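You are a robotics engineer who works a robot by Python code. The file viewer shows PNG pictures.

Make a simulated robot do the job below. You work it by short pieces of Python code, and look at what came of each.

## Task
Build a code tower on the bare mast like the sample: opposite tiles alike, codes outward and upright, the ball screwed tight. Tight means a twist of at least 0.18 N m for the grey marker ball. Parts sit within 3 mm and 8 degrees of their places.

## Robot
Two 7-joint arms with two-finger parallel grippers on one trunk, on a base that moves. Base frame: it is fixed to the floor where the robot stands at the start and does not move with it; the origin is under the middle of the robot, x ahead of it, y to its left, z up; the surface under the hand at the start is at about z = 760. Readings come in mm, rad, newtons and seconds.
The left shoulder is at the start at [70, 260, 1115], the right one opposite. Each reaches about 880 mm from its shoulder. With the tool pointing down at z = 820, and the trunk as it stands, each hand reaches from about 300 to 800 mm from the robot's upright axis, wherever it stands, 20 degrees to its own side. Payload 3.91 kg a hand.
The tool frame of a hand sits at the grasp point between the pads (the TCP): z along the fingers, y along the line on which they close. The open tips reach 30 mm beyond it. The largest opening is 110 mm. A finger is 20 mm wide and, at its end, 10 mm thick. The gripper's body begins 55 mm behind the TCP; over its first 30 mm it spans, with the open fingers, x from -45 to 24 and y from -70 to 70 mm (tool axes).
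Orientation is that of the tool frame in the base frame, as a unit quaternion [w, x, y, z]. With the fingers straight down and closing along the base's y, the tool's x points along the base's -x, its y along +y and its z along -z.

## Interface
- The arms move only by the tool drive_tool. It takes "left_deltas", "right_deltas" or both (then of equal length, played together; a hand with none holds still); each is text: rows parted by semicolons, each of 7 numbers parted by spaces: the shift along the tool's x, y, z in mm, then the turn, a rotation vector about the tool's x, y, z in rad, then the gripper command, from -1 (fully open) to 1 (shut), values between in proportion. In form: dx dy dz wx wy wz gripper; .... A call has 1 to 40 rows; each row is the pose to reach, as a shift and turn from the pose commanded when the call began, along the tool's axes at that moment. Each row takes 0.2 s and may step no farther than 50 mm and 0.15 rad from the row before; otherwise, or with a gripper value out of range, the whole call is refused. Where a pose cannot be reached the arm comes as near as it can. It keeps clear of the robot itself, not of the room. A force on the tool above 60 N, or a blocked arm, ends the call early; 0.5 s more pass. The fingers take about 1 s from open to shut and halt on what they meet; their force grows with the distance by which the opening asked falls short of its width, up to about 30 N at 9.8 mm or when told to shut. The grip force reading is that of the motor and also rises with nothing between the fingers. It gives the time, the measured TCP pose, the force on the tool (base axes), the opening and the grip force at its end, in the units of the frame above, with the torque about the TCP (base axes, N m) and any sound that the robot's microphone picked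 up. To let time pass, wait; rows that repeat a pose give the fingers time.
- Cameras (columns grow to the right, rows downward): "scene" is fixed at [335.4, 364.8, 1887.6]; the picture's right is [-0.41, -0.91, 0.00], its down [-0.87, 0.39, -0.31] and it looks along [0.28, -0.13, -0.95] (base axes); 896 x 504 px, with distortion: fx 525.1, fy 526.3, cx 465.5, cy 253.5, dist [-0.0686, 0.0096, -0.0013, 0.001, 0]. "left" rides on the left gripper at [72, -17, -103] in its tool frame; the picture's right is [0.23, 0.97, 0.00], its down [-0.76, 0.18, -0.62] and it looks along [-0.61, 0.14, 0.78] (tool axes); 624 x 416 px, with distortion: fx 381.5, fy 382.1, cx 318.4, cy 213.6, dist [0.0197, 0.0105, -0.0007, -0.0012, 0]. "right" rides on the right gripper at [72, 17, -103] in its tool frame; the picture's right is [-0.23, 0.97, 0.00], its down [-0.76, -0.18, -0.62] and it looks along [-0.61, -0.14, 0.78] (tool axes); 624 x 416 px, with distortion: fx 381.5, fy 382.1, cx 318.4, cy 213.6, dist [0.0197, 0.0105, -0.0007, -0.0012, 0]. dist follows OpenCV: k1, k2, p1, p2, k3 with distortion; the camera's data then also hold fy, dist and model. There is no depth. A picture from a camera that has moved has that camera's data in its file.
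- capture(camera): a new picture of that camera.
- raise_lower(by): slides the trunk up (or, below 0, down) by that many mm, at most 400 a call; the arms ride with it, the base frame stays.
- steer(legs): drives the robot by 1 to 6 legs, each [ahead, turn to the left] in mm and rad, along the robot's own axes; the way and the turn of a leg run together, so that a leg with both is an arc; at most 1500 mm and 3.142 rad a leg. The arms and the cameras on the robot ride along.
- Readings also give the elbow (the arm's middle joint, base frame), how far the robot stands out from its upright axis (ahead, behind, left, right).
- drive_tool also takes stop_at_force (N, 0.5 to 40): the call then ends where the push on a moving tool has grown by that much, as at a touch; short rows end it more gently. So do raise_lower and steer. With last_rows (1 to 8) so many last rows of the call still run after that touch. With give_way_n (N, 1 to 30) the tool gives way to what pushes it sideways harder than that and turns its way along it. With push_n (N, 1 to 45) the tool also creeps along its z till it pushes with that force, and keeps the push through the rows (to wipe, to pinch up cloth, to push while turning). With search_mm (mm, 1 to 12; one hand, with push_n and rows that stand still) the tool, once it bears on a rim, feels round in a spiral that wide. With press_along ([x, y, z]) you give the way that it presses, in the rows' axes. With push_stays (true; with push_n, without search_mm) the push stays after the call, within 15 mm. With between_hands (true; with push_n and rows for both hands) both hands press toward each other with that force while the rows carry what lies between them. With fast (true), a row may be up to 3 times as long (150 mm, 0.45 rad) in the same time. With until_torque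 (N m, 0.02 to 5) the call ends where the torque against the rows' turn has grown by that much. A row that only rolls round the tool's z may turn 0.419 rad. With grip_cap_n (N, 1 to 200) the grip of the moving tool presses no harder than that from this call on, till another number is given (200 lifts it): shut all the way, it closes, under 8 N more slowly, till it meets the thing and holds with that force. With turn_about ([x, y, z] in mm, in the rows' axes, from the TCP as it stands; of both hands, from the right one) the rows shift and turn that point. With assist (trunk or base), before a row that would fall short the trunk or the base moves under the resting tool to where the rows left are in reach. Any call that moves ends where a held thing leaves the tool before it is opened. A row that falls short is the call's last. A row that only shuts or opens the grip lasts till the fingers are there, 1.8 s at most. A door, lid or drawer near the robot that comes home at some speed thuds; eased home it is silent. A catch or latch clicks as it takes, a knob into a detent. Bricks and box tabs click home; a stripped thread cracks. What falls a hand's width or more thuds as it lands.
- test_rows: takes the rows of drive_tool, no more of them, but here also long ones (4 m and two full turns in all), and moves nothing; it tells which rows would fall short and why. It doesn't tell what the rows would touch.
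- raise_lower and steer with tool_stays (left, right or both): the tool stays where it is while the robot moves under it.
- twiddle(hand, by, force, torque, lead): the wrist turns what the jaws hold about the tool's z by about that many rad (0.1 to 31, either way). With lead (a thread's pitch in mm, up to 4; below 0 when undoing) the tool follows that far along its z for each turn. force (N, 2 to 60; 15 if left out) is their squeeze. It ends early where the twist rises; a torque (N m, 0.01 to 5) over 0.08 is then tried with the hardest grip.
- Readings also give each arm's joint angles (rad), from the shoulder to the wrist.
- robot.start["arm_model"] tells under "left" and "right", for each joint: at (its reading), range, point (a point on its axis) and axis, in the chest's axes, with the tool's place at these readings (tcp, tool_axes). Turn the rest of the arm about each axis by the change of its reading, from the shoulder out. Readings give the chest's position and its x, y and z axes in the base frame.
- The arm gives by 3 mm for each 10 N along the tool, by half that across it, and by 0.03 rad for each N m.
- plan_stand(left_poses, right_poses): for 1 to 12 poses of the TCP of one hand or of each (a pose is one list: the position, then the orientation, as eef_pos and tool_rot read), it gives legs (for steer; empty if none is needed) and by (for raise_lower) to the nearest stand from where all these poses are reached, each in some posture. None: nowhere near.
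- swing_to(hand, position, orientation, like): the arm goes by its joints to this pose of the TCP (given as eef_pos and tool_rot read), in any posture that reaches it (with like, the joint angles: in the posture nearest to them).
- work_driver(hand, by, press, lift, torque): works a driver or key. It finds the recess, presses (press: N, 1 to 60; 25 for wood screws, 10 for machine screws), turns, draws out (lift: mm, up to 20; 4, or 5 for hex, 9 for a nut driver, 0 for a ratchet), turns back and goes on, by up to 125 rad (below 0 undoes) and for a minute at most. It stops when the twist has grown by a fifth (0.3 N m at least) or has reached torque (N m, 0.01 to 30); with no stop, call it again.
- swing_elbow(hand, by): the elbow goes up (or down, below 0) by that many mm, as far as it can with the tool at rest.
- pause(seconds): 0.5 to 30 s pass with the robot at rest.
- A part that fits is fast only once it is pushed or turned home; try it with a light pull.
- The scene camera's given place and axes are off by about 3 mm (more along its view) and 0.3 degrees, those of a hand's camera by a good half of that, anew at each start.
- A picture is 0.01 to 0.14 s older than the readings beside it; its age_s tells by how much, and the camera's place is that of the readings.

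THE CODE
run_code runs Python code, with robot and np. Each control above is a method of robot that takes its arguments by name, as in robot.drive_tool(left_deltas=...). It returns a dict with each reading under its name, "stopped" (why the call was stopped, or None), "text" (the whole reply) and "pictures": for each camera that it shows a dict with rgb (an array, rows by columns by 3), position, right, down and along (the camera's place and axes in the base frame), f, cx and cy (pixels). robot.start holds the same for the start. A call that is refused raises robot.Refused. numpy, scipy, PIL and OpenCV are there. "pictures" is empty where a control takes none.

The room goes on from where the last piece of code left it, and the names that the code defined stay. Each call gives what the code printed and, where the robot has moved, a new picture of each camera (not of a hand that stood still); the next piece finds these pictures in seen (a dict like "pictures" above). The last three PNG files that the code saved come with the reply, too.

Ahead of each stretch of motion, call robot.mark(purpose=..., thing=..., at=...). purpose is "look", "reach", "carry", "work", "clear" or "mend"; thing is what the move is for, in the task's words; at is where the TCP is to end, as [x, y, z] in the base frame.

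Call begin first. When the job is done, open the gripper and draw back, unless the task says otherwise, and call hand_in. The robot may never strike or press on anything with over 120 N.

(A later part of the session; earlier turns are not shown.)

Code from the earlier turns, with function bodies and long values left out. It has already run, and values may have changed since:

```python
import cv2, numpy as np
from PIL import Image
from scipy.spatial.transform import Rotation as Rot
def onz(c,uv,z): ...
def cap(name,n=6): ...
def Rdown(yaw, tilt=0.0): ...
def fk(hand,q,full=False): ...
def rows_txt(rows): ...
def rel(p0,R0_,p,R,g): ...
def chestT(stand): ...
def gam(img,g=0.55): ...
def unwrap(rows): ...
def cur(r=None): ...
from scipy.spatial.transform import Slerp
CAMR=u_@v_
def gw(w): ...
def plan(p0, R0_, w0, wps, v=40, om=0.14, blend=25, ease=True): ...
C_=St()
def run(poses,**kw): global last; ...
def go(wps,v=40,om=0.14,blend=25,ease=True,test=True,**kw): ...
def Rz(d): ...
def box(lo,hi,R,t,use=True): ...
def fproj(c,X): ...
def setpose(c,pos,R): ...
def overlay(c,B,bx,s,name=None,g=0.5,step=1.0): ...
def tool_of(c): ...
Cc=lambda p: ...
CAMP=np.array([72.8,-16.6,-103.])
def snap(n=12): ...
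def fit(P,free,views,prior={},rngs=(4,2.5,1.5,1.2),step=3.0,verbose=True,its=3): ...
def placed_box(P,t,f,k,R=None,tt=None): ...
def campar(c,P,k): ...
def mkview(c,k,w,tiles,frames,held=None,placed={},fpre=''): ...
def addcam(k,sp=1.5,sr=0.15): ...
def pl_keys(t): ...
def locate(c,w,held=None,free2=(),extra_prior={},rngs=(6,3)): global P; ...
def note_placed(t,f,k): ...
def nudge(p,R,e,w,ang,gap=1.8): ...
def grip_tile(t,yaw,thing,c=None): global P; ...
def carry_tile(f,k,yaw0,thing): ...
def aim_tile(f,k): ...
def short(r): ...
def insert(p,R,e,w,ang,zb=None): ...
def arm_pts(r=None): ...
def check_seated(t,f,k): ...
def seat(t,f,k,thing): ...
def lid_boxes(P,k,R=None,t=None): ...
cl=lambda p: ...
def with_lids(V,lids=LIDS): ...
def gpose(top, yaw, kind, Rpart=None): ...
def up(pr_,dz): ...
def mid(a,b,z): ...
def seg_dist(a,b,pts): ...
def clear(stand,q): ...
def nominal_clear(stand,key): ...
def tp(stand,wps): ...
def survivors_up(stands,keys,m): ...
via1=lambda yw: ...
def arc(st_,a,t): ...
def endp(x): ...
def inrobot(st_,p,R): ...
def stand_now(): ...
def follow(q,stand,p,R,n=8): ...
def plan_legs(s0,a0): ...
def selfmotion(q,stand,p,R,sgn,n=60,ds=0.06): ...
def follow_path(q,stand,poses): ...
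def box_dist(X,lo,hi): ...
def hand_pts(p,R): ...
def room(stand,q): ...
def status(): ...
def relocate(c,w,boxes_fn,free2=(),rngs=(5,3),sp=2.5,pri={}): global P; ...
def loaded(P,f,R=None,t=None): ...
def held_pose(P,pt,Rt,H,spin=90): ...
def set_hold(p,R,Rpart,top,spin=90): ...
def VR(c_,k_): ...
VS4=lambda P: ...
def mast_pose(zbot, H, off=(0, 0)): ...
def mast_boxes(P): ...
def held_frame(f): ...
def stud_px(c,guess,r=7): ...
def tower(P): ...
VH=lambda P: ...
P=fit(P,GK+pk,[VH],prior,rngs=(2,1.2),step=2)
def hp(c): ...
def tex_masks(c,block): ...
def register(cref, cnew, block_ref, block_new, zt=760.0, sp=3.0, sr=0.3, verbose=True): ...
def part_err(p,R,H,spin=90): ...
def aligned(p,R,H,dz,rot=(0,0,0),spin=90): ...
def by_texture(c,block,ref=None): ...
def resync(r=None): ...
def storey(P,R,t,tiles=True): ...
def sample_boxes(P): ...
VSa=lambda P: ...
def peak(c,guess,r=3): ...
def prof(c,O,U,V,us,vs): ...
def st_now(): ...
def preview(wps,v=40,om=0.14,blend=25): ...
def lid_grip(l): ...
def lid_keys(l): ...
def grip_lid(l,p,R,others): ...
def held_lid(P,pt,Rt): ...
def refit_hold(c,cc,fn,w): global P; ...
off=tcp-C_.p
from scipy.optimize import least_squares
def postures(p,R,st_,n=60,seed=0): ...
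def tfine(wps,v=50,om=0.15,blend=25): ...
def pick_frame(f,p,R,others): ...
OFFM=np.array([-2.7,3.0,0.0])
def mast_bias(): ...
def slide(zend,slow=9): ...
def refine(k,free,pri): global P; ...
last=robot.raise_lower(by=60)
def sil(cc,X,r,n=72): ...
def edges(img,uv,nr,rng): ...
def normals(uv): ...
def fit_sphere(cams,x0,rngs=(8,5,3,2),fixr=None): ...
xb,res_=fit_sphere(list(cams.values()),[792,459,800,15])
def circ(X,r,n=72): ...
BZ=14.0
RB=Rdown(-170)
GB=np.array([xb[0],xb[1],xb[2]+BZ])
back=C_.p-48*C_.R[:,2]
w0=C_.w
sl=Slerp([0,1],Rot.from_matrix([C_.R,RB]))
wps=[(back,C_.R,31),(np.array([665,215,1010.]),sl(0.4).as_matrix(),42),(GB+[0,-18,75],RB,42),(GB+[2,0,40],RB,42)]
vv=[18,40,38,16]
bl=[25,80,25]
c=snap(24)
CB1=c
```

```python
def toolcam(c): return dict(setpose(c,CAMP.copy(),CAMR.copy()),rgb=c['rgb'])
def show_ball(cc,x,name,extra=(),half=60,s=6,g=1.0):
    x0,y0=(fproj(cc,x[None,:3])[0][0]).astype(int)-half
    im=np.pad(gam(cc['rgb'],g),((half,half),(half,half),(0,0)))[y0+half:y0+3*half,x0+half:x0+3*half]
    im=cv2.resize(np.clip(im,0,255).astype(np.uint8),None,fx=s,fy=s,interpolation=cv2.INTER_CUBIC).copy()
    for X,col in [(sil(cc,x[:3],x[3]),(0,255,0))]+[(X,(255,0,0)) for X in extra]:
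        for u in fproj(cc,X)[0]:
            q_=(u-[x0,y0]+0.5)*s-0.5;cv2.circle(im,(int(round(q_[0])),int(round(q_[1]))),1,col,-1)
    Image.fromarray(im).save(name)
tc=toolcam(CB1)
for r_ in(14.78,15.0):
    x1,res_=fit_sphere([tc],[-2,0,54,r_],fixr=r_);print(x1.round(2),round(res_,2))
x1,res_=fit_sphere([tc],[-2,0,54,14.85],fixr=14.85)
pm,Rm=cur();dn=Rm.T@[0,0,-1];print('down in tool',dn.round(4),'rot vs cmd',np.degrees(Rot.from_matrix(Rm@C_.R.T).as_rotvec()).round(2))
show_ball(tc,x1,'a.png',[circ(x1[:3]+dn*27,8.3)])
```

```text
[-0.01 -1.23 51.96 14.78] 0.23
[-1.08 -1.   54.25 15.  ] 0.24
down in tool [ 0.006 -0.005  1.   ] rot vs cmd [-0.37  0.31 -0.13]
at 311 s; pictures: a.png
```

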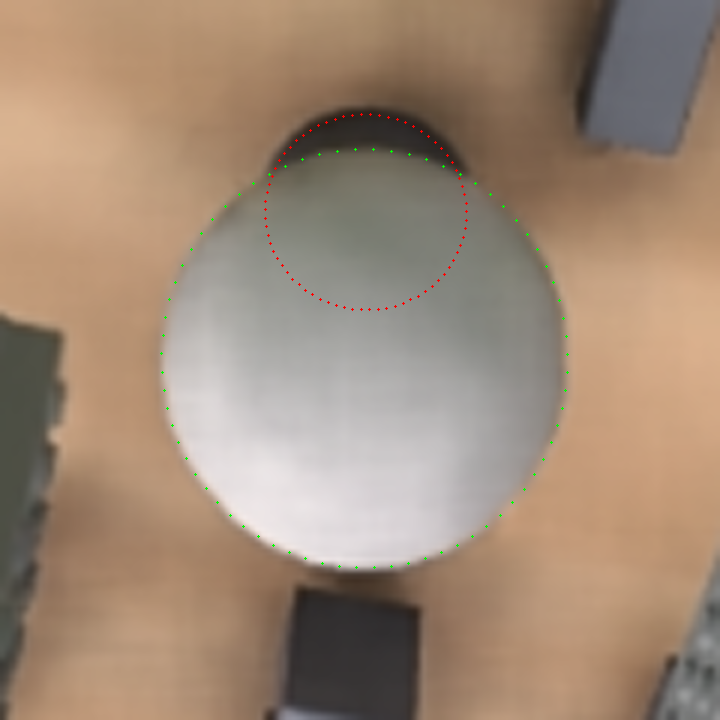

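```python
bt=np.array([-0.55,-1.1,53.1])
C_.R=Slerp([0,1],Rot.from_matrix([C_.R,Rm]))(0.8).as_matrix();C_.p=xb[:3]-Rm@bt;print(C_.p)
r=go([(GB+[0,0,22],RB,42),(GB,RB,42)],v=[11,8],blend=5,stop_at_force=3);status()
CB2=snap(24);tc2=toolcam(CB2)
pm2,Rm2=cur();dn=Rm2.T@[0,0,-1];print('down in tool',dn.round(4))
for r_ in(14.7,14.85,15.0,15.15):
    xa,_=fit_sphere([tc],[0,-1,53,r_],fixr=r_);x2,res_=fit_sphere([tc2],[0,0,14,r_],fixr=r_)
    print(r_,x2.round(2),round(res_,2),'world',(pm+Rm@xa[:3]).round(2),(pm2+Rm2@x2[:3]).round(2))
x2,_=fit_sphere([tc2],[0,0,14,14.9],fixr=14.9)
show_ball(tc2,x2,'a.png',[circ(x2[:3]+dn*27,8.3)],half=70,s=5)
```

```text
[795.539 458.397 853.209]
t 313.3 p [793.6 460.3 811.8] F [0.0, 0.1, -0.3] w 41.9 stop None | cmd [794.5 459.  814.1] []
  q [ 0.89  1.87 -1.97  1.44 -0.52  0.3  -0.24] elbow [641.1, 522.2, 1259.8] room chassis/mast/panel/zmin [212. 435. 142. 781.]
down in tool [-0.006 -0.001  1.   ]
14.7 [ 0.3   0.31 12.95 14.7 ] 0.24 world [795.18 460.03 799.68] [794.02 460.06 798.85]
14.85 [-0.45  0.48 14.13 14.85] 0.23 world [794.47 459.73 798.11] [793.32 459.76 797.66]
15.0 [-1.17  0.66 15.31 15.  ] 0.22 world [793.77 459.45 796.58] [792.65 459.46 796.48]
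15.15 [-1.93  0.83 16.51 15.15] 0.24 world [793.06 459.16 795.01] [791.94 459.16 795.28]
at 313 s; pictures: scene, left, a.png
```

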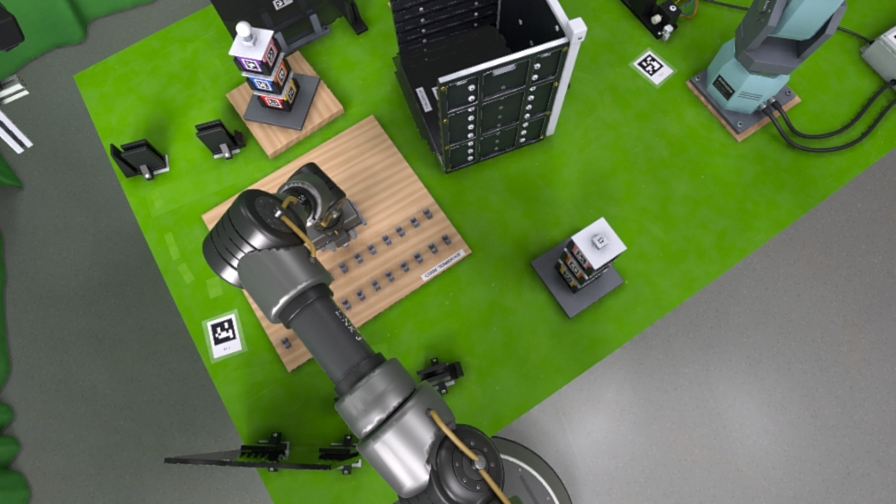

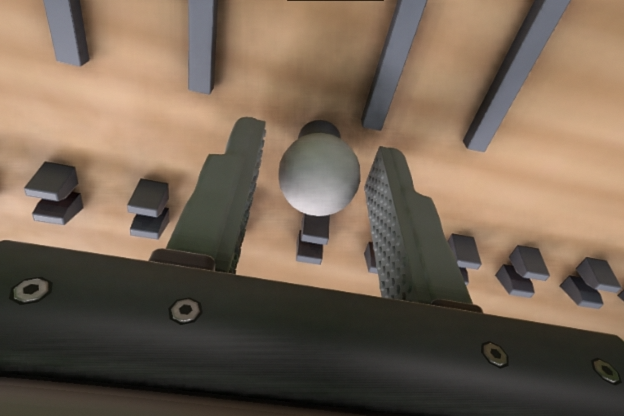

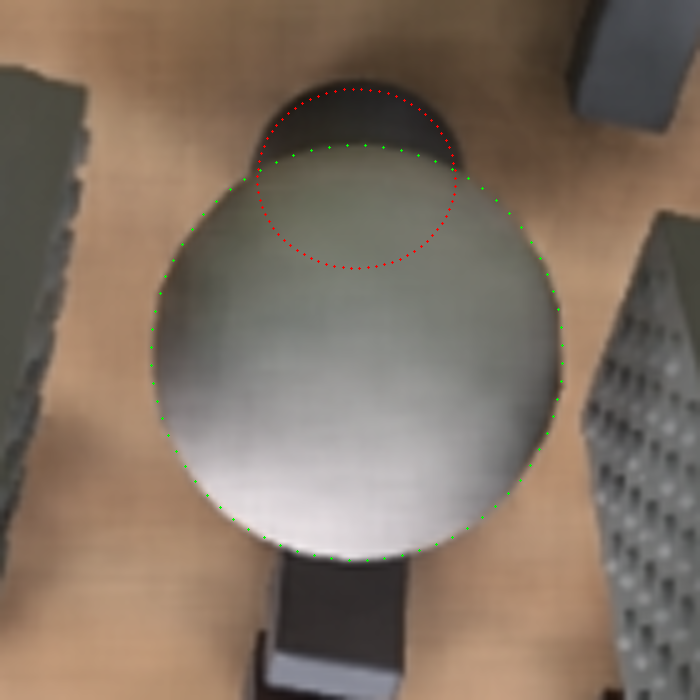

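```python
run([(C_.p+C_.R@[-0.6,0.5,0],C_.R,34),(C_.p+C_.R@[-0.6,0.5,0],C_.R,0),(C_.p+C_.R@[-0.6,0.5,0],C_.R,0)]);print(last['left_finger_force'])
CB3=snap(24);tc3=toolcam(CB3)
pm3,Rm3=cur();dn=Rm3.T@[0,0,-1];print('down in tool',dn.round(4))
tc3['ok']=lambda uv:np.abs(uv[:,0]-uv[:,0].mean()+0.18*(uv[:,1]-uv[:,1].mean()))<34
for r_ in(14.7,14.85,15.0):
    x3,res_=fit_sphere([tc3],[0,0,14,r_],fixr=r_);print(r_,x3.round(2),round(res_,2))
x3,_=fit_sphere([tc3],[0,0,14,14.87],fixr=14.87)
show_ball(tc3,x3,'a.png',[circ(x3[:3]+dn*27,8.3)],half=70,s=5)
```

```text
t 314.4 p [794.3 460.  812.1] F [0.3, 0.6, -0.7] w 28.1 stop None | cmd [794.  458.4 814.1] []
30.6
down in tool [-0.006 -0.001  1.   ]
14.7 [ 0.47 -0.4  12.27 14.7 ] 0.03
14.85 [-0.27 -0.24 13.44 14.85] 0.02
15.0 [-1.02 -0.07 14.63 15.  ] 0.04
at 314 s; pictures: scene, left, a.png
```

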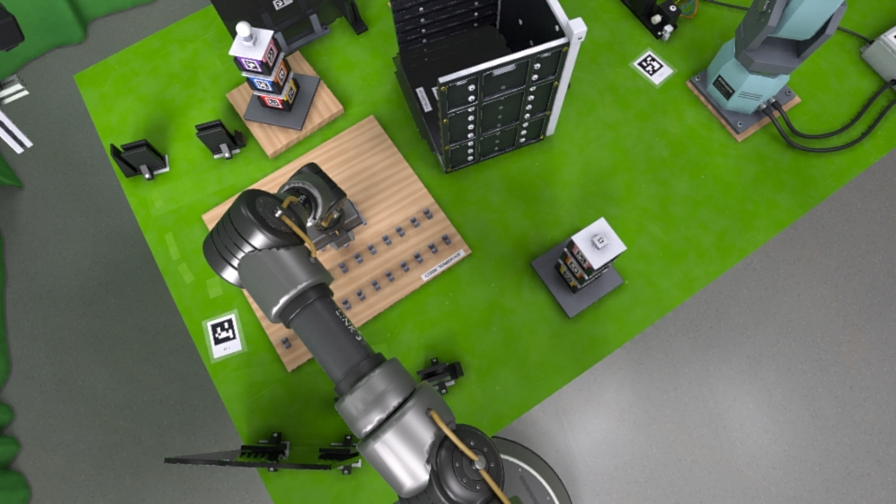

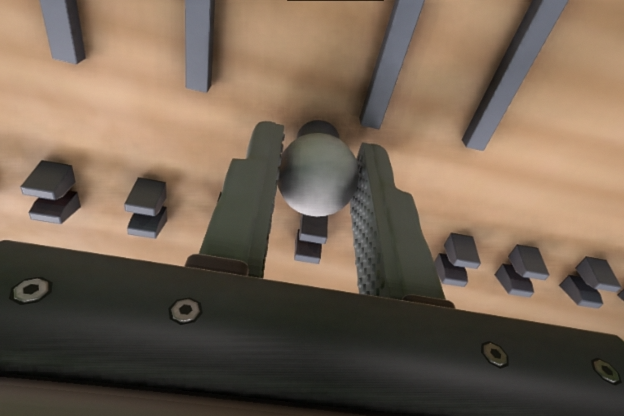

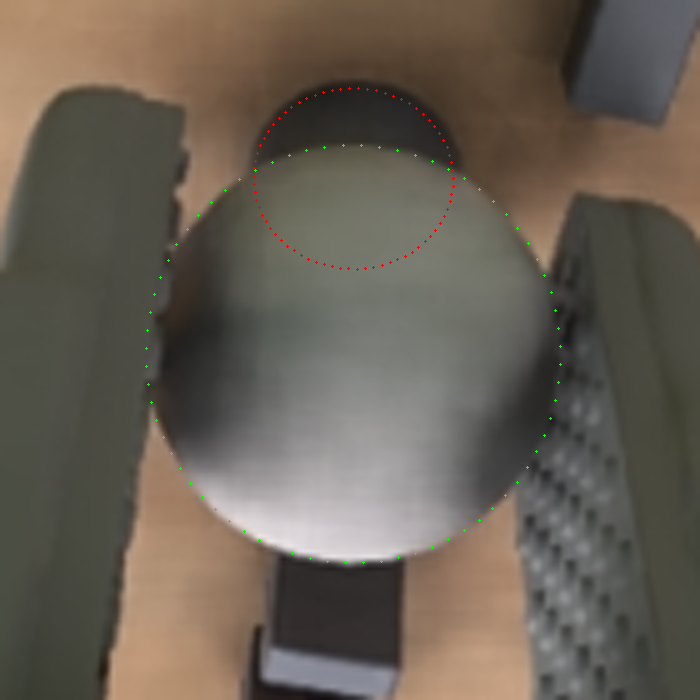

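```python
robot.mark(purpose='carry',thing='grey marker ball',at=[525,13,1039])
last=robot.raise_lower(by=120);C_.p=C_.p+[0,0,120];print(short(last));status()
b=mast_bias();print(b)
T_=np.array([P['Mx']+0.6,P['My'],P['Mtop']+41+33])
wps=[(np.array([665,205,1060.]),RB,0),(T_+b+[14,18,8],RB,0),(T_+b,RB,0)]
vv=[40,36,14];bl=[100,15]
preview(wps,vv,0.13,bl)
poses=plan(C_.p,C_.R,0,wps,vv,0.13,bl)+[(T_+b-[0,0,d],RB,0) for d in range(10,60,15)]
t=robot.test_rows(left_deltas=rows_txt(unwrap([rel(C_.p,C_.R,p_,R_,gw(w)) for p_,R_,w in poses])))['text'];print(len(poses),t[:300])
assert 'every row is in reach' in t
r=go(wps,v=vv,om=0.13,blend=bl);C_.p=C_.p-b;status()
CM1=snap(24)
```

```text
t 316.5 p [795.5 459.9 930.5] F [0.4, 0.2, -0.8] w 28.1 stop None
  q [ 0.95  1.87 -2.    1.43 -0.55  0.29 -0.25] elbow [644.0, 523.9, 1377.7] room chassis/mast/panel/zmin [211. 435. 244. 901.]
[-4.186  1.545  3.609]
  rows 18 room [112.  54. 245. 908.] sv 0.377 end q [ 1.28  1.01 -1.09  1.67 -1.82 -0.13  0.71] min [ 0.93  1.01 -1.94  1.47 -1.83 -0.13 -0.24] max [ 1.28  1.9  -1.05  1.87 -0.6   0.26  0.71] [ 613.  224. 1287.]
   every row is in reach
22 every row is in reach
t 321.6 p [ 518.    15.7 1072.1] F [-0.3, -1.0, -0.2] w 28.1 stop None | cmd [ 521.7   14.6 1075.3] []
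  q [-0.97  2.3   0.52  1.81 -0.93  0.25  0.9 ] elbow [581.6, 208.3, 1464.7] room chassis/mast/panel/zmin [ 243.   53.  258. 1042.]
at 322 s; pictures: scene, right, left
```

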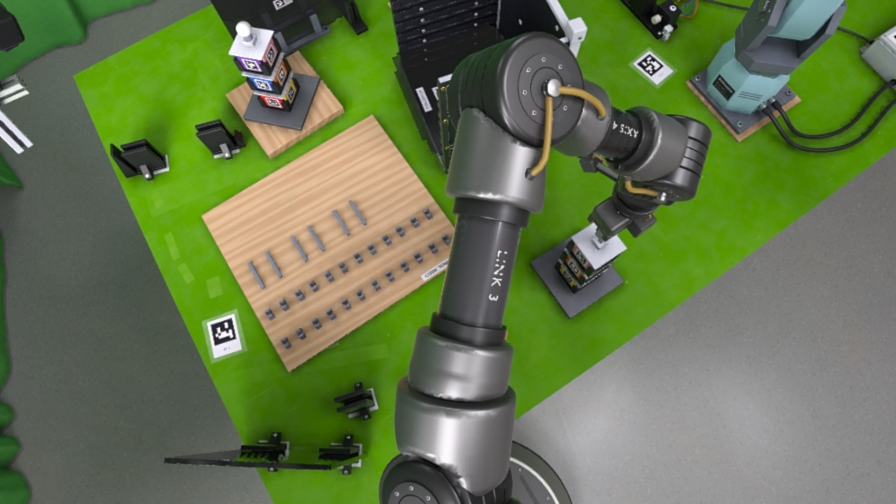

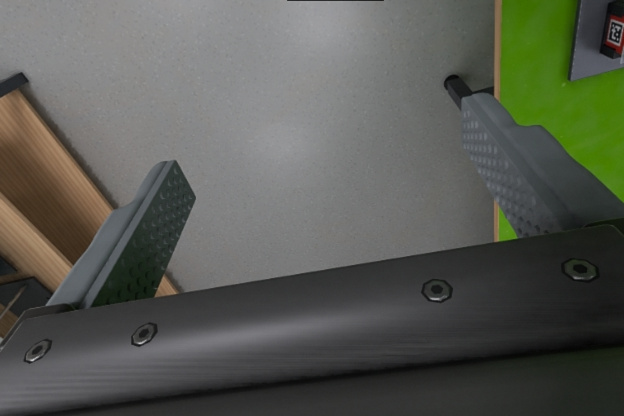

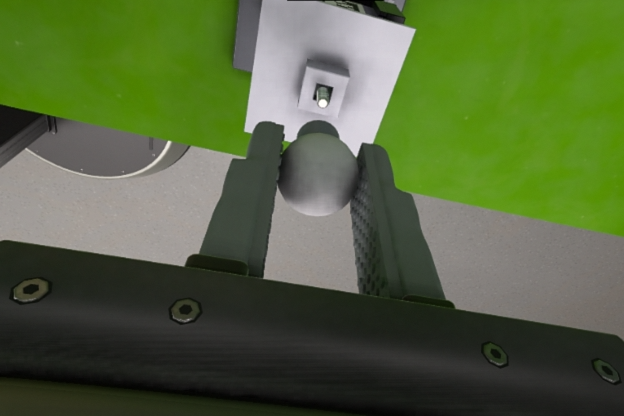

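```python
P.update(LTx=524.85,LTy=13.09,LTyaw=9.05,LTdz=970.1-P['z0'])
def ball_block(pt,Rt): return [box((-15,-15,-2),(15,15,29),Rt,pt,False),box((-9.5,-9.5,25),(9.5,9.5,42),Rt,pt,False)]
def stud_block(): return [box((-3.5,-3.5,975),(3.5,3.5,998),Rz(9),np.array([525.1,13.1,0]),False)]
def at_lid(c,w=28.1,free=('LTyaw',)):
    pm,Rm=cur(c['r']);c['cmd']=(pm-OFFM,Rm)
    k,V,p,R=relocate(c,w,lambda P,pt,Rt:lid_boxes(P,'LT')+ball_block(pt,Rt)+stud_block(),[],rngs=(14,10,6,3),sp=5)
    p,R=refine(k,list(free),{a:(P.get(a,0),1.0) for a in free});return k,V,p,R
k,V,p,R=at_lid(CM1);overlay(*V(P),(225,0,425,200),5,'a.png',1.0)
cc=campar(CM1,P,k);print('tilt',(R.T@[0,0,-1]).round(4),(cur()[1].T@[0,0,-1]).round(4))
g_=CM1['rgb'].astype(float).mean(2);y0,x0=92,312;pt_=g_[y0:y0+22,x0:x0+22];m=np.clip(pt_-215,0,None)
print(pt_.round().astype(int)[4:18,4:18])
```

```text
fit n/px [(325, 0.15)]
  c74 tool [ 521.95   14.2  1070.3 ] vs cmd [-3.92  1.1  -1.4 ] [ 0.06 -0.07  0.09]
  fit n/px [(321, 0.14)]
{'LTyaw': 8.8}
  tool [ 521.93   14.22 1070.3 ] [ 0.05 -0.08 -0.06]
tilt [-0.002  0.001  1.   ] [-0.006 -0.001  1.   ]
[[108 186 122 105 115 132 130 124 125 132 118  87  77  45]
 [112 175 127 108 105 112 110 107 107 109 112  95  87  50]
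 [114 180 131 102 102 114 113 111 110  95  95  99  89  56]
 [130 181 127 117 157 194 198 197 191 143  89  89  82  70]
 [164 177 129 187 239 250 251 251 249 211 114  83  82  81]
 [181 165 143 220 252 252 252 252 252 248 187 105  85  95]
 [184 149 188 248 252 252 252 252 252 252 230 139  95 132]
 [184 137 192 251 252 252 252 252 252 252 236 144 112 168]
 [189 147 184 248 252 252 252 252 252 252 224 141 147 181]
 [197 173 151 220 251 252 252 252 253 248 190 145 188 202]
 [202 197 168 185 223 244 251 251 250 213 154 175 198 202]
 [203 201 195 180 170 193 208 210 211 188 186 198 200 202]
 [204 201 204 204 196 191 186 183 190 198 203 202 200 203]
 [204 202 205 206 206 207 204 202 203 202 203 201 199 203]]
at 322 s; pictures: a.png
```

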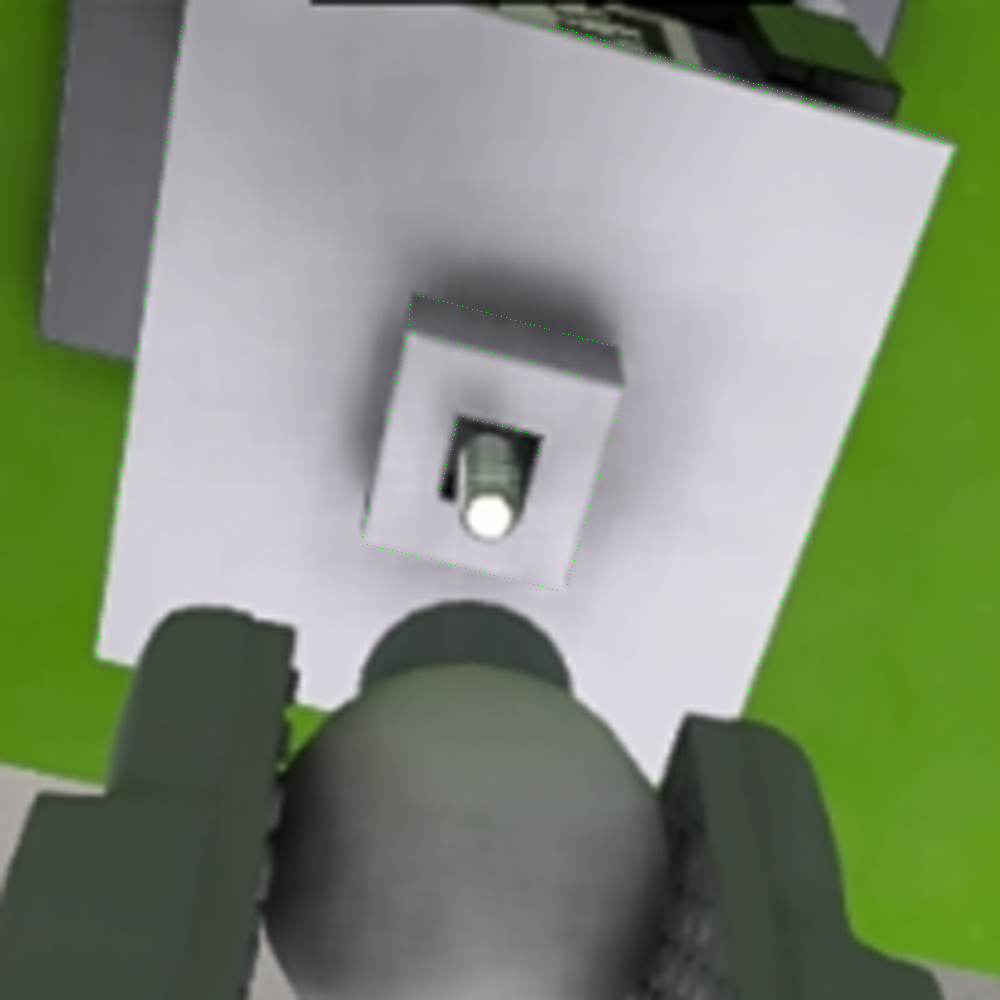

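```python
m=np.clip((g_[98:108,317:328]-195)/55,0,1);m[8:]*=(g_[106:108,317:328]>205);yy,xx=np.mgrid[98:108,317:328];uv=np.array([(m*xx).sum(),(m*yy).sum()])/m.sum();print(uv)
STUD=onz(cc,uv,997.7);print('stud',STUD)
def fit_foot(tc,xb_,L=27.):
    x=np.array([xb_[0],xb_[1],8.8]);t=np.radians(np.linspace(-75,50,40))-0.22
    ring=lambda x:np.c_[x[0]+x[2]*np.cos(t),x[1]+x[2]*np.sin(t),np.full(len(t),xb_[2]+L)]
    for rng in(4,2.5,1.5):
        uv=fproj(tc,ring(x))[0];tg=np.gradient(uv,axis=0);nr=np.c_[tg[:,1],-tg[:,0]];nr/=np.linalg.norm(nr,axis=1)[:,None]
        m,g=edges(np.asarray(tc['rgb'],float),uv,nr,rng)
        s=least_squares(lambda x:((fproj(tc,ring(x))[0]-m)*nr).sum(1),x,loss='cauchy',f_scale=0.3);x=s.x
    return x,np.median(np.abs(s.fun)),ring(x)
tcm=toolcam(CM1);tcm['ok']=tc3['ok']
for r_ in(14.85,15.0):
    x4,res_=fit_sphere([tcm],[0,0,14,r_],fixr=r_);xf,rf,ring=fit_foot(tcm,x4);print(r_,x4.round(2),xf.round(2),round(rf,2),'on tray',fit_foot(tc3,fit_sphere([tc3],[0,0,14,r_],fixr=r_)[0])[0].round(2))
show_ball(tcm,x4,'a.png',[ring],half=70,s=6)
```

```text
[322.325 103.035]
stud [524.837  13.283 997.7  ]
14.85 [-0.33 -0.22 13.67 14.85] [-0.47 -0.1   8.92] 0.01 on tray [-0.38 -0.09  8.95]
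15.0 [-1.05 -0.05 14.81 15.  ] [-1.05  0.03  8.99] 0.0 on tray [-0.97  0.04  9.01]
at 322 s; pictures: a.png
```

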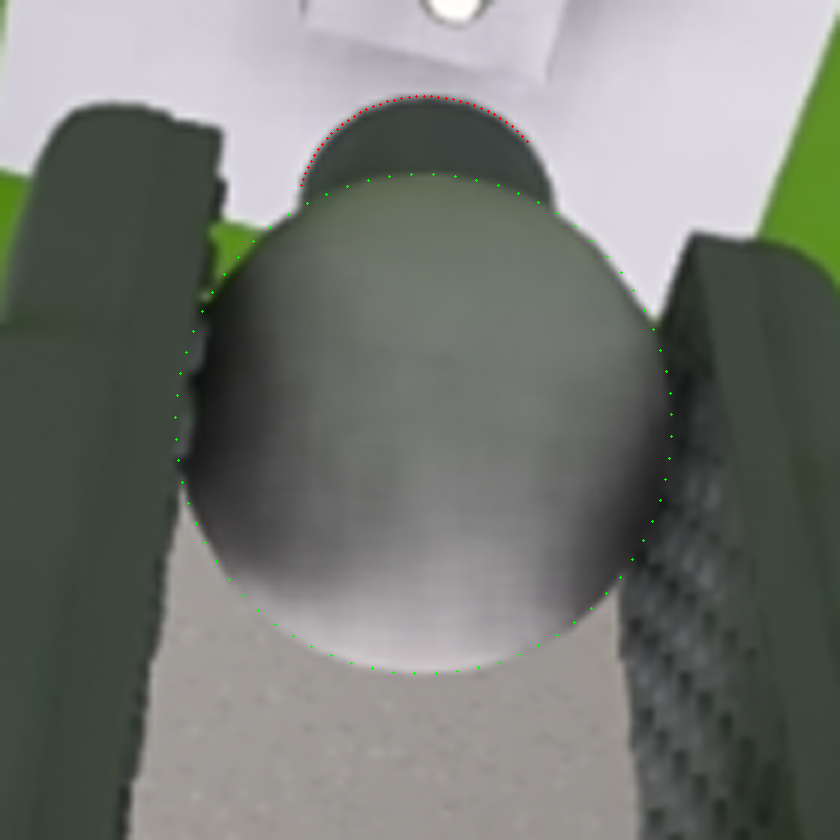

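```python
FOOT=np.array([-0.75,0,41.5])
def foot_err(p,R): return p+R@FOOT-STUD
print(foot_err(p,R))
Rm=cur()[1];Ravg=Slerp([0,1],Rot.from_matrix([R,Rm]))(0.3).as_matrix()
C_.p,C_.R=p.copy(),Ravg
T_=STUD-RB@FOOT
r=go([(T_+[0,0,12],RB,0),(T_+[0,0,3],RB,0)],v=[8,5],blend=4,stop_at_force=3);status()
CM2=snap(24);k,V,p,R=at_lid(CM2,free=());print('foot err',foot_err(p,R),'tilt',(R.T@[0,0,-1]).round(4),(cur()[1].T@[0,0,-1]).round(4))
overlay(*V(P),(205,0,445,240),4,'a.png',1.0)
```

```text
[-3.587  0.842 31.099]
t 323.5 p [ 523.4   15.3 1043.7] F [-0.7, 0.1, 0.2] w 28.1 stop None | cmd [ 525.6   13.4 1042.2] []
  q [-1.04  2.3   0.51  1.78 -0.88  0.21  0.89] elbow [580.4, 200.0, 1449.3] room chassis/mast/panel/zmin [ 234.   29.  257. 1014.]
  fit n/px [(296, 0.11)]
  c75 tool [ 525.8    14.56 1042.02] vs cmd [ 0.23  1.15 -0.18] [ 0.06 -0.11  0.01]
  fit n/px [(296, 0.11)]
{}
  tool [ 525.8    14.56 1042.02] [ 0.06 -0.11  0.01]
foot err [0.305 1.192 2.819] tilt [-0.002  0.001  1.   ] [-0.006 -0.001  1.   ]
at 324 s; pictures: scene, left, a.png
```

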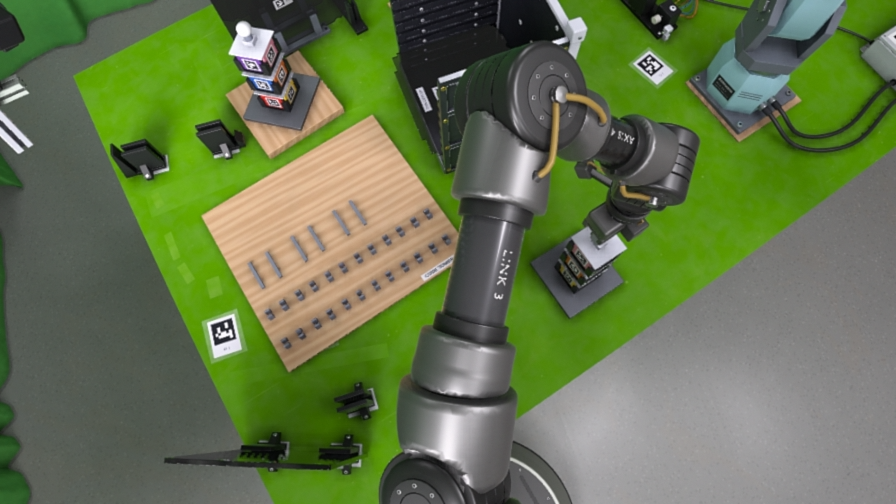

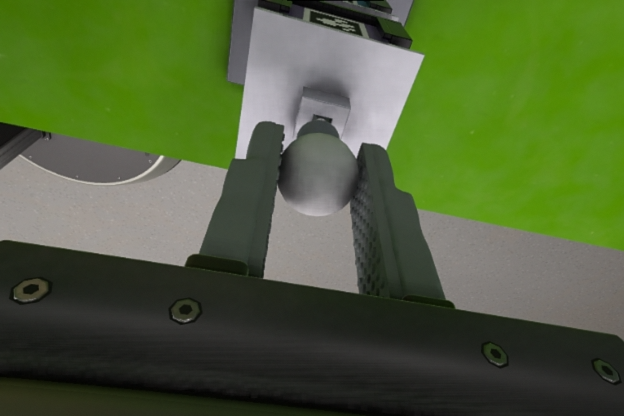

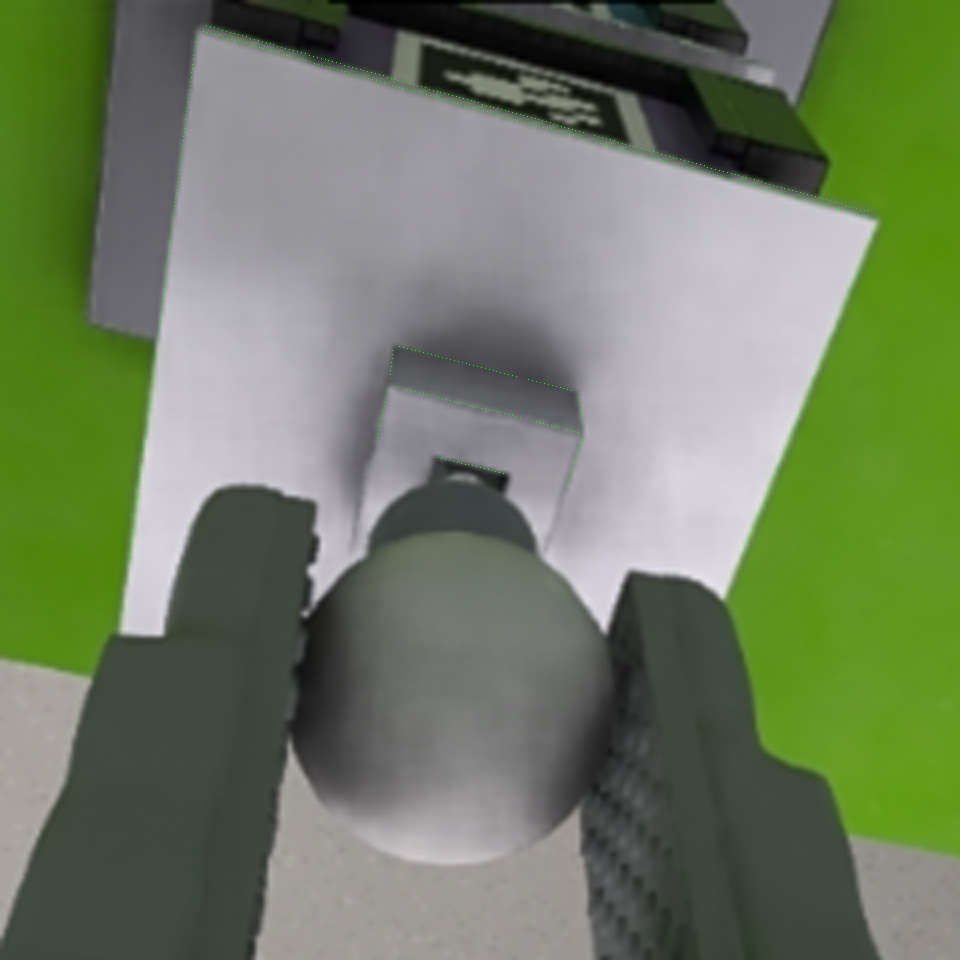

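```python
e=foot_err(p,R);C_.p=p.copy()
pa=p-np.array([e[0],e[1]*0.9,e[2]])
r=run([(pa+[0,0,d],RB,0) for d in [2,1.2,0.4]+list(np.arange(-0.6,-12,-1.0))],stop_at_force=3);status();print(r['text'][:260])
CM3=snap(24);k,V,p,R=at_lid(CM3,free=());print('foot err',foot_err(p,R),'tilt',(R.T@[0,0,-1]).round(4))
def ball_now(c,x0=(-1,0,14.8,15)):
    t_=toolcam(c);t_['ok']=tc3['ok'];x4,_=fit_sphere([t_],list(x0),fixr=15.0);xf,rf,ring=fit_foot(t_,x4);print('  ball',x4.round(2),'foot',xf.round(2));return x4,xf
x4,xf=ball_now(CM3)
overlay(*V(P),(205,0,445,240),4,'a.png',1.0)
```

```text
t 327.2 p [ 522.4   15.9 1029.8] F [-1.9, 0.0, -0.3] w 28.1 stop stopped in row 15 (left hand): the force on the tool changed by as much as was asked; the commanded pose now lies on the row's line, as far along as the tool got | cmd [ 525.5   13.5 1027.6] ["stopped in row 15 (left hand): the force on the tool changed by as much as was asked; the commanded pose now lies on the row's line, as far along as the tool got"]
  q [-1.08  2.3   0.51  1.77 -0.86  0.2   0.89] elbow [578.9, 196.6, 1438.8] room chassis/mast/panel/zmin [ 233.   21.  257. 1000.]
time: 327.2
left_eef_pos: [522.4, 15.9, 1029.8]
left_tool_rot: [-0.001, 0.996, 0.086, 0.002]
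left_contact_force: [-1.9, 0.0, -0.3]
left_wrist_torque: [0.01, 0.02, 0.01]
left_grip_width: 28.1
left_finger_force: 29.6
left_joint angles: [-1.075, 2.304, 0.51, 1.76
  fit n/px [(291, 0.12)]
  c76 tool [ 525.32   13.2  1028.84] vs cmd [-0.18 -0.29  1.24] [-0.01  0.08 -0.04]
  fit n/px [(291, 0.12)]
{}
  tool [ 525.32   13.2  1028.84] [-0.01  0.08 -0.04]
foot err [ -0.317  -0.219 -10.357] tilt [0.001 0.    1.   ]
  ball [-1.03 -0.03 14.82 15.  ] foot [-1.01 -0.03  8.98]
at 327 s; pictures: scene, left, a.png
```

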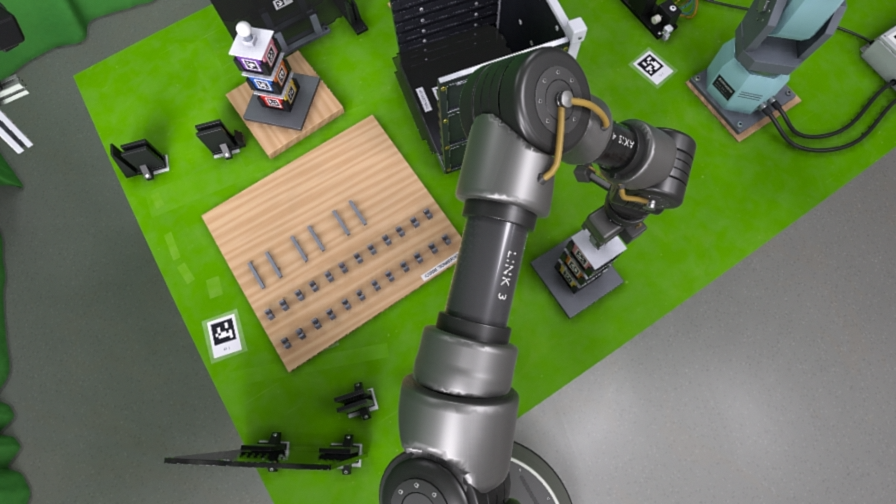

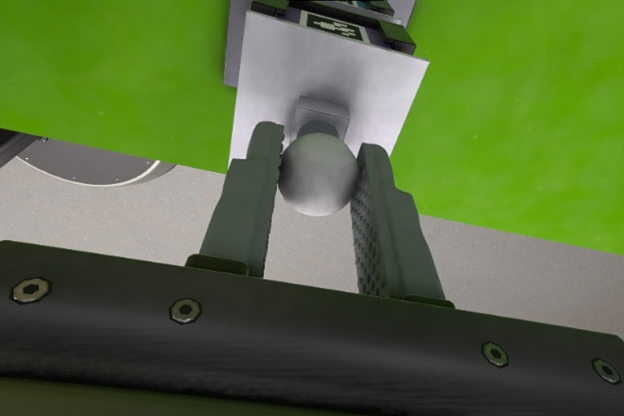

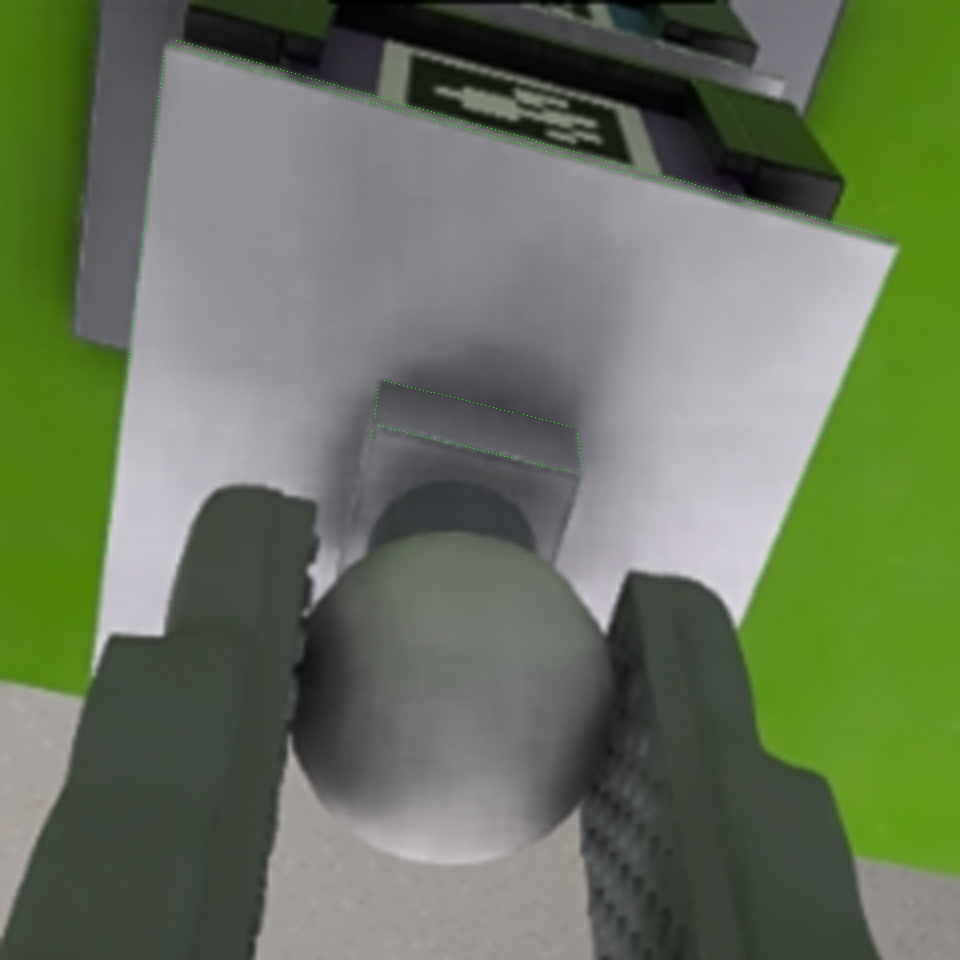

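```python
CS_pre=cap('scene',12)
robot.mark(purpose='work',thing='grey marker ball',at=[525.3,13.2,1026.5])
r=robot.twiddle(hand='left',by=25,force=15,torque=0.28,lead=1.0);last=r;print(r['text'])
```

```text
time: 385.6
left_eef_pos: [523.3, 15.0, 1026.0]
left_tool_rot: [-0.007, 0.179, 0.984, -0.001]
left_contact_force: [-0.5, 0.8, -0.6]
left_mean force: [0.11, 0.03, 0.08]
left_wrist_torque: [-0.02, 0.04, -0.01]
left_grip_width: 44.3
left_finger_force: 0.1
left_joint angles: [-0.972, 2.562, 0.044, 1.794, -0.354, 0.291, -2.616]
left_elbow: [519.8, 156.0, 1490.1]
right_eef_pos: [51.7, 136.4, 1328.1]
right_tool_rot: [-0.002, 0.667, 0.745, 0.002]
right_contact_force: [0.3, -0.2, -0.2]
right_mean force: [0.07, 0.02, -0.32]
right_wrist_torque: [-0.01, 0.03, 0.04]
right_grip_width: 109.9
right_finger_force: 0.0
right_joint angles: [2.255, 0.042, -1.344, 2.04, -1.424, 0.717, -2.58]
right_elbow: [-187.7, 67.4, 1583.8]
trunk travel left (down, up): [-847.0, 93.0]
robot x, y, heading: [17.7, 457.6, -1.462]
stands out: [551.0, 284.0, 539.0, 324.0]
chest position: [17.4, 451.8, 1337.3]
chest axes: [[0.1077, -0.9942, -0.0002], [0.9942, 0.1077, -0.0001], [0.0001, -0.0002, 1.0]]
fingers rolled: 19.373
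strokes: 7
at 386 s; pictures: scene, left
```

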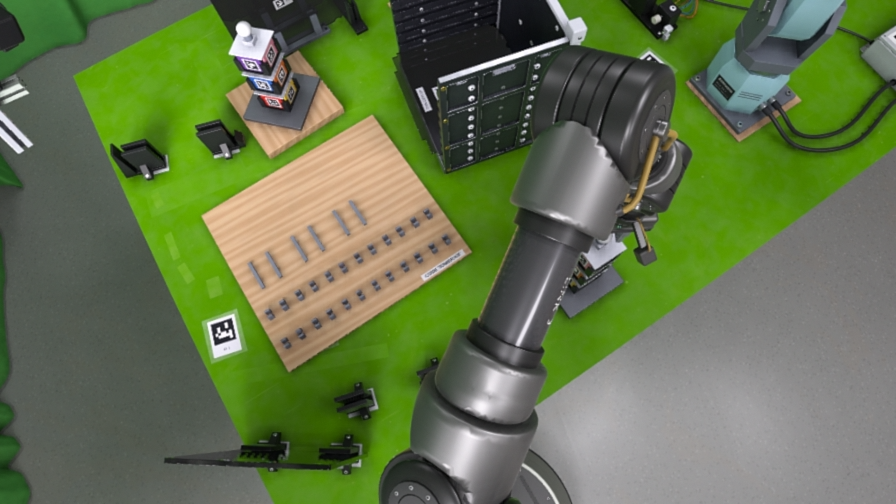

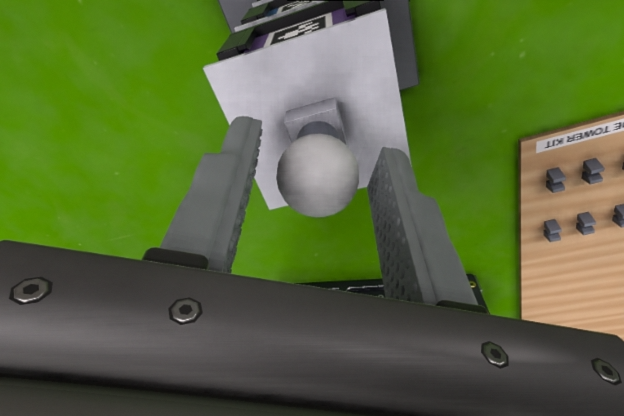

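```python
print({k_:v for k_,v in r.items() if k_ not in('text','pictures') and not k_.startswith('right')})
pm,Rm=cur();C_.p=pm-OFFM;C_.R=Rm;C_.w=44
CM4=snap(24);k,V,p,R=at_lid(CM4,w=44.3);print('tilt',(R.T@[0,0,-1]).round(4))
t_=toolcam(CM4);x4,rs_=fit_sphere([t_],[-1,0,14.8,15],fixr=15.0);xf,rf,ring=fit_foot(t_,x4);print(x4.round(2),rs_,xf.round(2),'ball world',(p+R@x4[:3]).round(2),'foot z',(p+R@(x4[:3]+[0,0,27]))[2])
overlay(*V(P),(185,0,445,240),4,'a.png',1.0)
CS_post=cap('scene',12)
Image.fromarray(np.hstack([cv2.resize(np.clip(c_['rgb'],0,255).astype(np.uint8)[215:330,520:650],None,fx=5,fy=5,interpolation=cv2.INTER_CUBIC) for c_ in(CS_pre,CS_post)])).save('b.png')
```

```text
{'stopped': None, 'time': 385.6, 'left_eef_pos': [523.3, 15.0, 1026.0], 'left_tool_rot': [-0.007, 0.179, 0.984, -0.001], 'left_contact_force': [-0.5, 0.8, -0.6], 'left_mean force': [0.11, 0.03, 0.08], 'left_wrist_torque': [-0.02, 0.04, -0.01], 'left_grip_width': 44.3, 'left_finger_force': 0.1, 'left_joint angles': [-0.972, 2.562, 0.044, 1.794, -0.354, 0.291, -2.616], 'left_elbow': [519.8, 156.0, 1490.1], 'trunk travel left (down, up)': [-847.0, 93.0], 'robot x, y, heading': [17.7, 457.6, -1.462], 'stands out': [551.0, 284.0, 539.0, 324.0], 'chest position': [17.4, 451.8, 1337.3], 'chest axes': [[0.1077, -0.9942, -0.0002], [0.9942, 0.1077, -0.0001], [0.0001, -0.0002, 1.0]], 'fingers rolled': 19.373, 'strokes': 7}
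  fit n/px [(284, 0.12)]
  c77 tool [ 525.23   13.6  1025.19] vs cmd [-0.77  1.6  -0.81] [-0.22 -0.22 -0.  ]
  fit n/px [(283, 0.12)]
{'LTyaw': 8.78}
  tool [ 525.23   13.6  1025.19] [-0.22 -0.22 -0.02]
tilt [-0.009  0.007  1.   ]
[-1.25  0.12 14.5  15.  ] 0.24386544532816593 [-1.23  0.15  8.93] ball world [ 526.3    13.23 1010.68] foot z 983.680725614168
at 386 s; pictures: a.png, b.png
```

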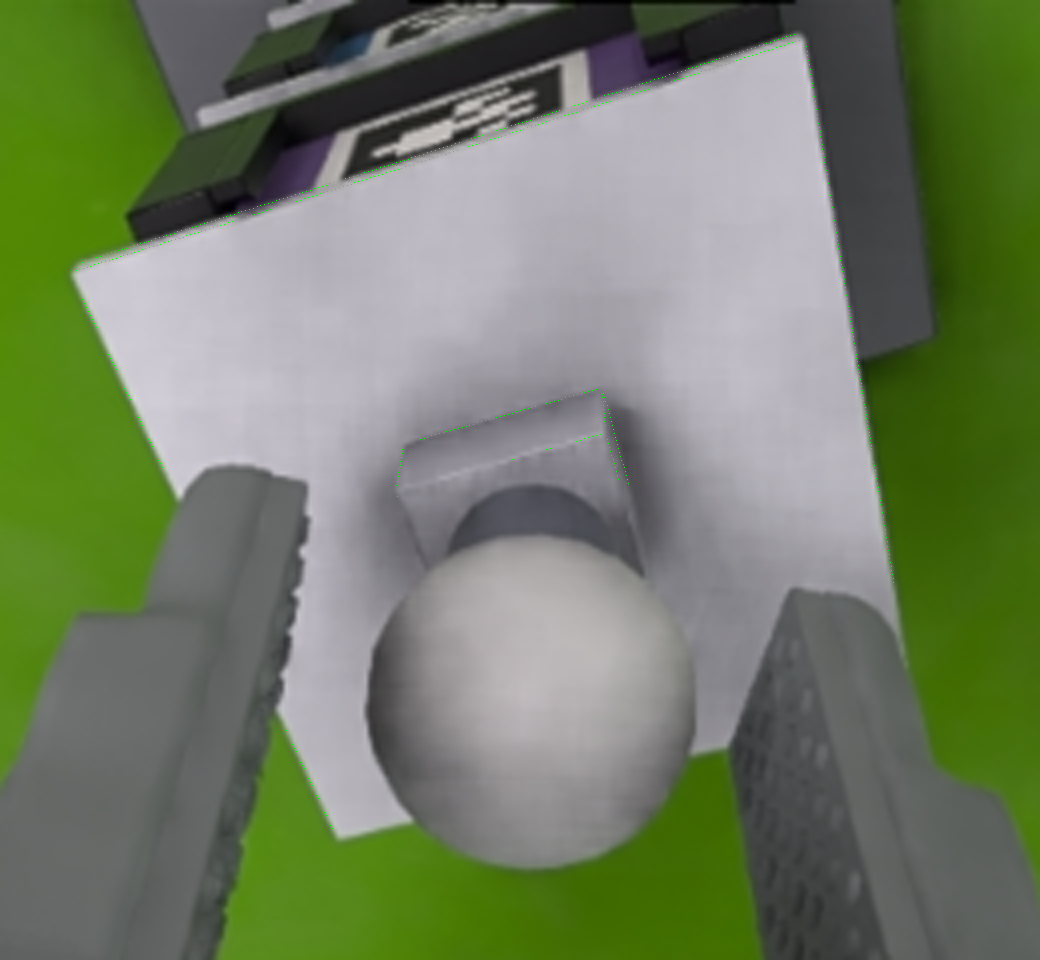

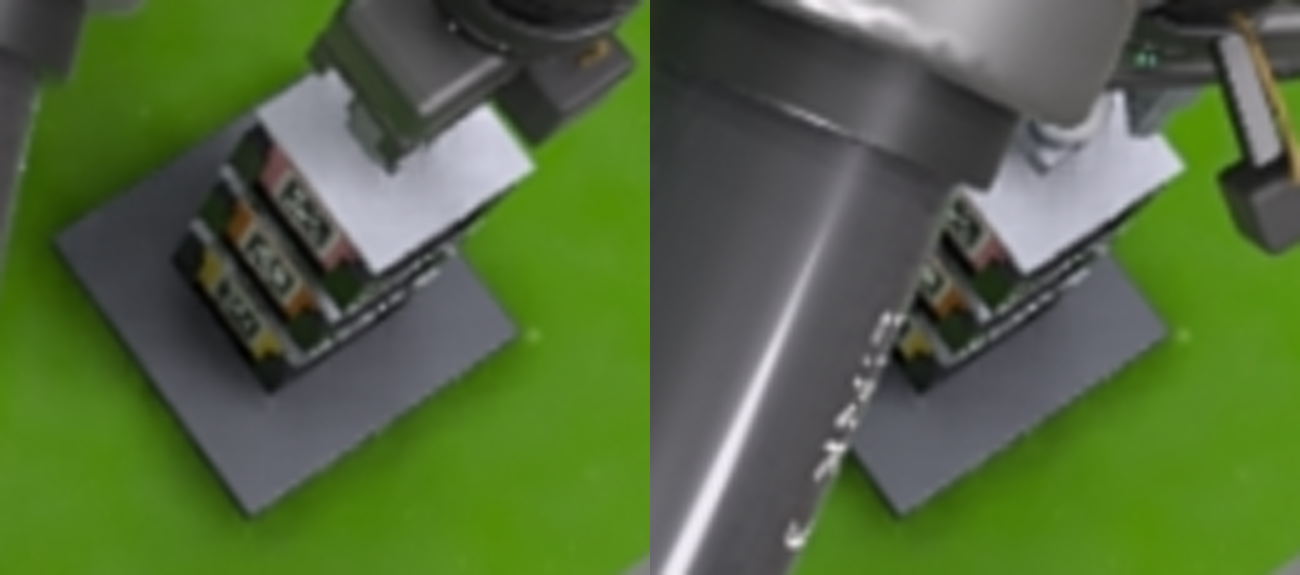

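```python
def ball_z(c,k,masked):
    cc=campar(c,P,k);p,R=tool_of(cc);t_=toolcam(c)
    if masked: t_['ok']=tc3['ok']
    x4,_=fit_sphere([t_],[-1,0,14.8,15],fixr=15.0);o=np.array(cc['position']);d=p+R@x4[:3]-o
    s=((STUD-o)[:2]@d[:2])/(d[:2]@d[:2]);X=o+s*d;print('  ball on axis',X.round(2),'r',(15*s).round(2),'foot gap',(X[2]-27-(970.1+P['LH'])).round(2))
ball_z(CM3,'c76',True);ball_z(CM4,'c77',False)
```

```text
ball on axis [ 524.84   13.29 1014.96] r 14.88 foot gap 3.14
  ball on axis [ 524.86   13.44 1012.98] r 14.71 foot gap 1.16
at 386 s; pictures: none, as the robot has not moved
```

```python
robot.mark(purpose='work',thing='grey marker ball',at=[525.3,13.2,1024.8])
r=robot.twiddle(hand='left',by=12,force=15,torque=0.28,lead=1.0);last=r
print({k_:v for k_,v in r.items() if k_ not in('text','pictures') and not k_.startswith('right')});print(r['text'][-500:])
```

```text
{'stopped': 'the twist at the wrist rose to the torque asked for', 'time': 426.4, 'left_eef_pos': [523.0, 14.0, 1024.2], 'left_tool_rot': [0.01, 0.768, -0.641, -0.006], 'left_contact_force': [0.2, -0.5, -0.1], 'left_mean force': [0.17, 0.06, 0.09], 'left_wrist_torque': [-0.01, 0.0, 0.0], 'left_grip_width': 43.8, 'left_finger_force': 0.0, 'left_joint angles': [-1.016, 2.388, 0.311, 1.775, -0.648, 0.246, -0.621], 'left_elbow': [561.9, 184.4, 1459.4], 'trunk travel left (down, up)': [-847.0, 93.0], 'robot x, y, heading': [17.7, 457.6, -1.462], 'stands out': [589.0, 284.0, 594.0, 324.0], 'chest position': [17.5, 451.9, 1337.3], 'chest axes': [[0.1077, -0.9942, -0.0002], [0.9942, 0.1077, -0.0002], [0.0002, -0.0001, 1.0]], 'fingers rolled': 5.411, 'strokes': 5}
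rip_width: 109.9
right_finger_force: 0.1
right_joint angles: [2.255, 0.042, -1.344, 2.04, -1.424, 0.717, -2.58]
right_elbow: [-187.7, 67.4, 1583.8]
trunk travel left (down, up): [-847.0, 93.0]
robot x, y, heading: [17.7, 457.6, -1.462]
stands out: [589.0, 284.0, 594.0, 324.0]
chest position: [17.5, 451.9, 1337.3]
chest axes: [[0.1077, -0.9942, -0.0002], [0.9942, 0.1077, -0.0002], [0.0002, -0.0001, 1.0]]
fingers rolled: 5.411
strokes: 5
stopped: the twist at the wrist rose to the torque asked for
at 426 s; pictures: scene, left
```

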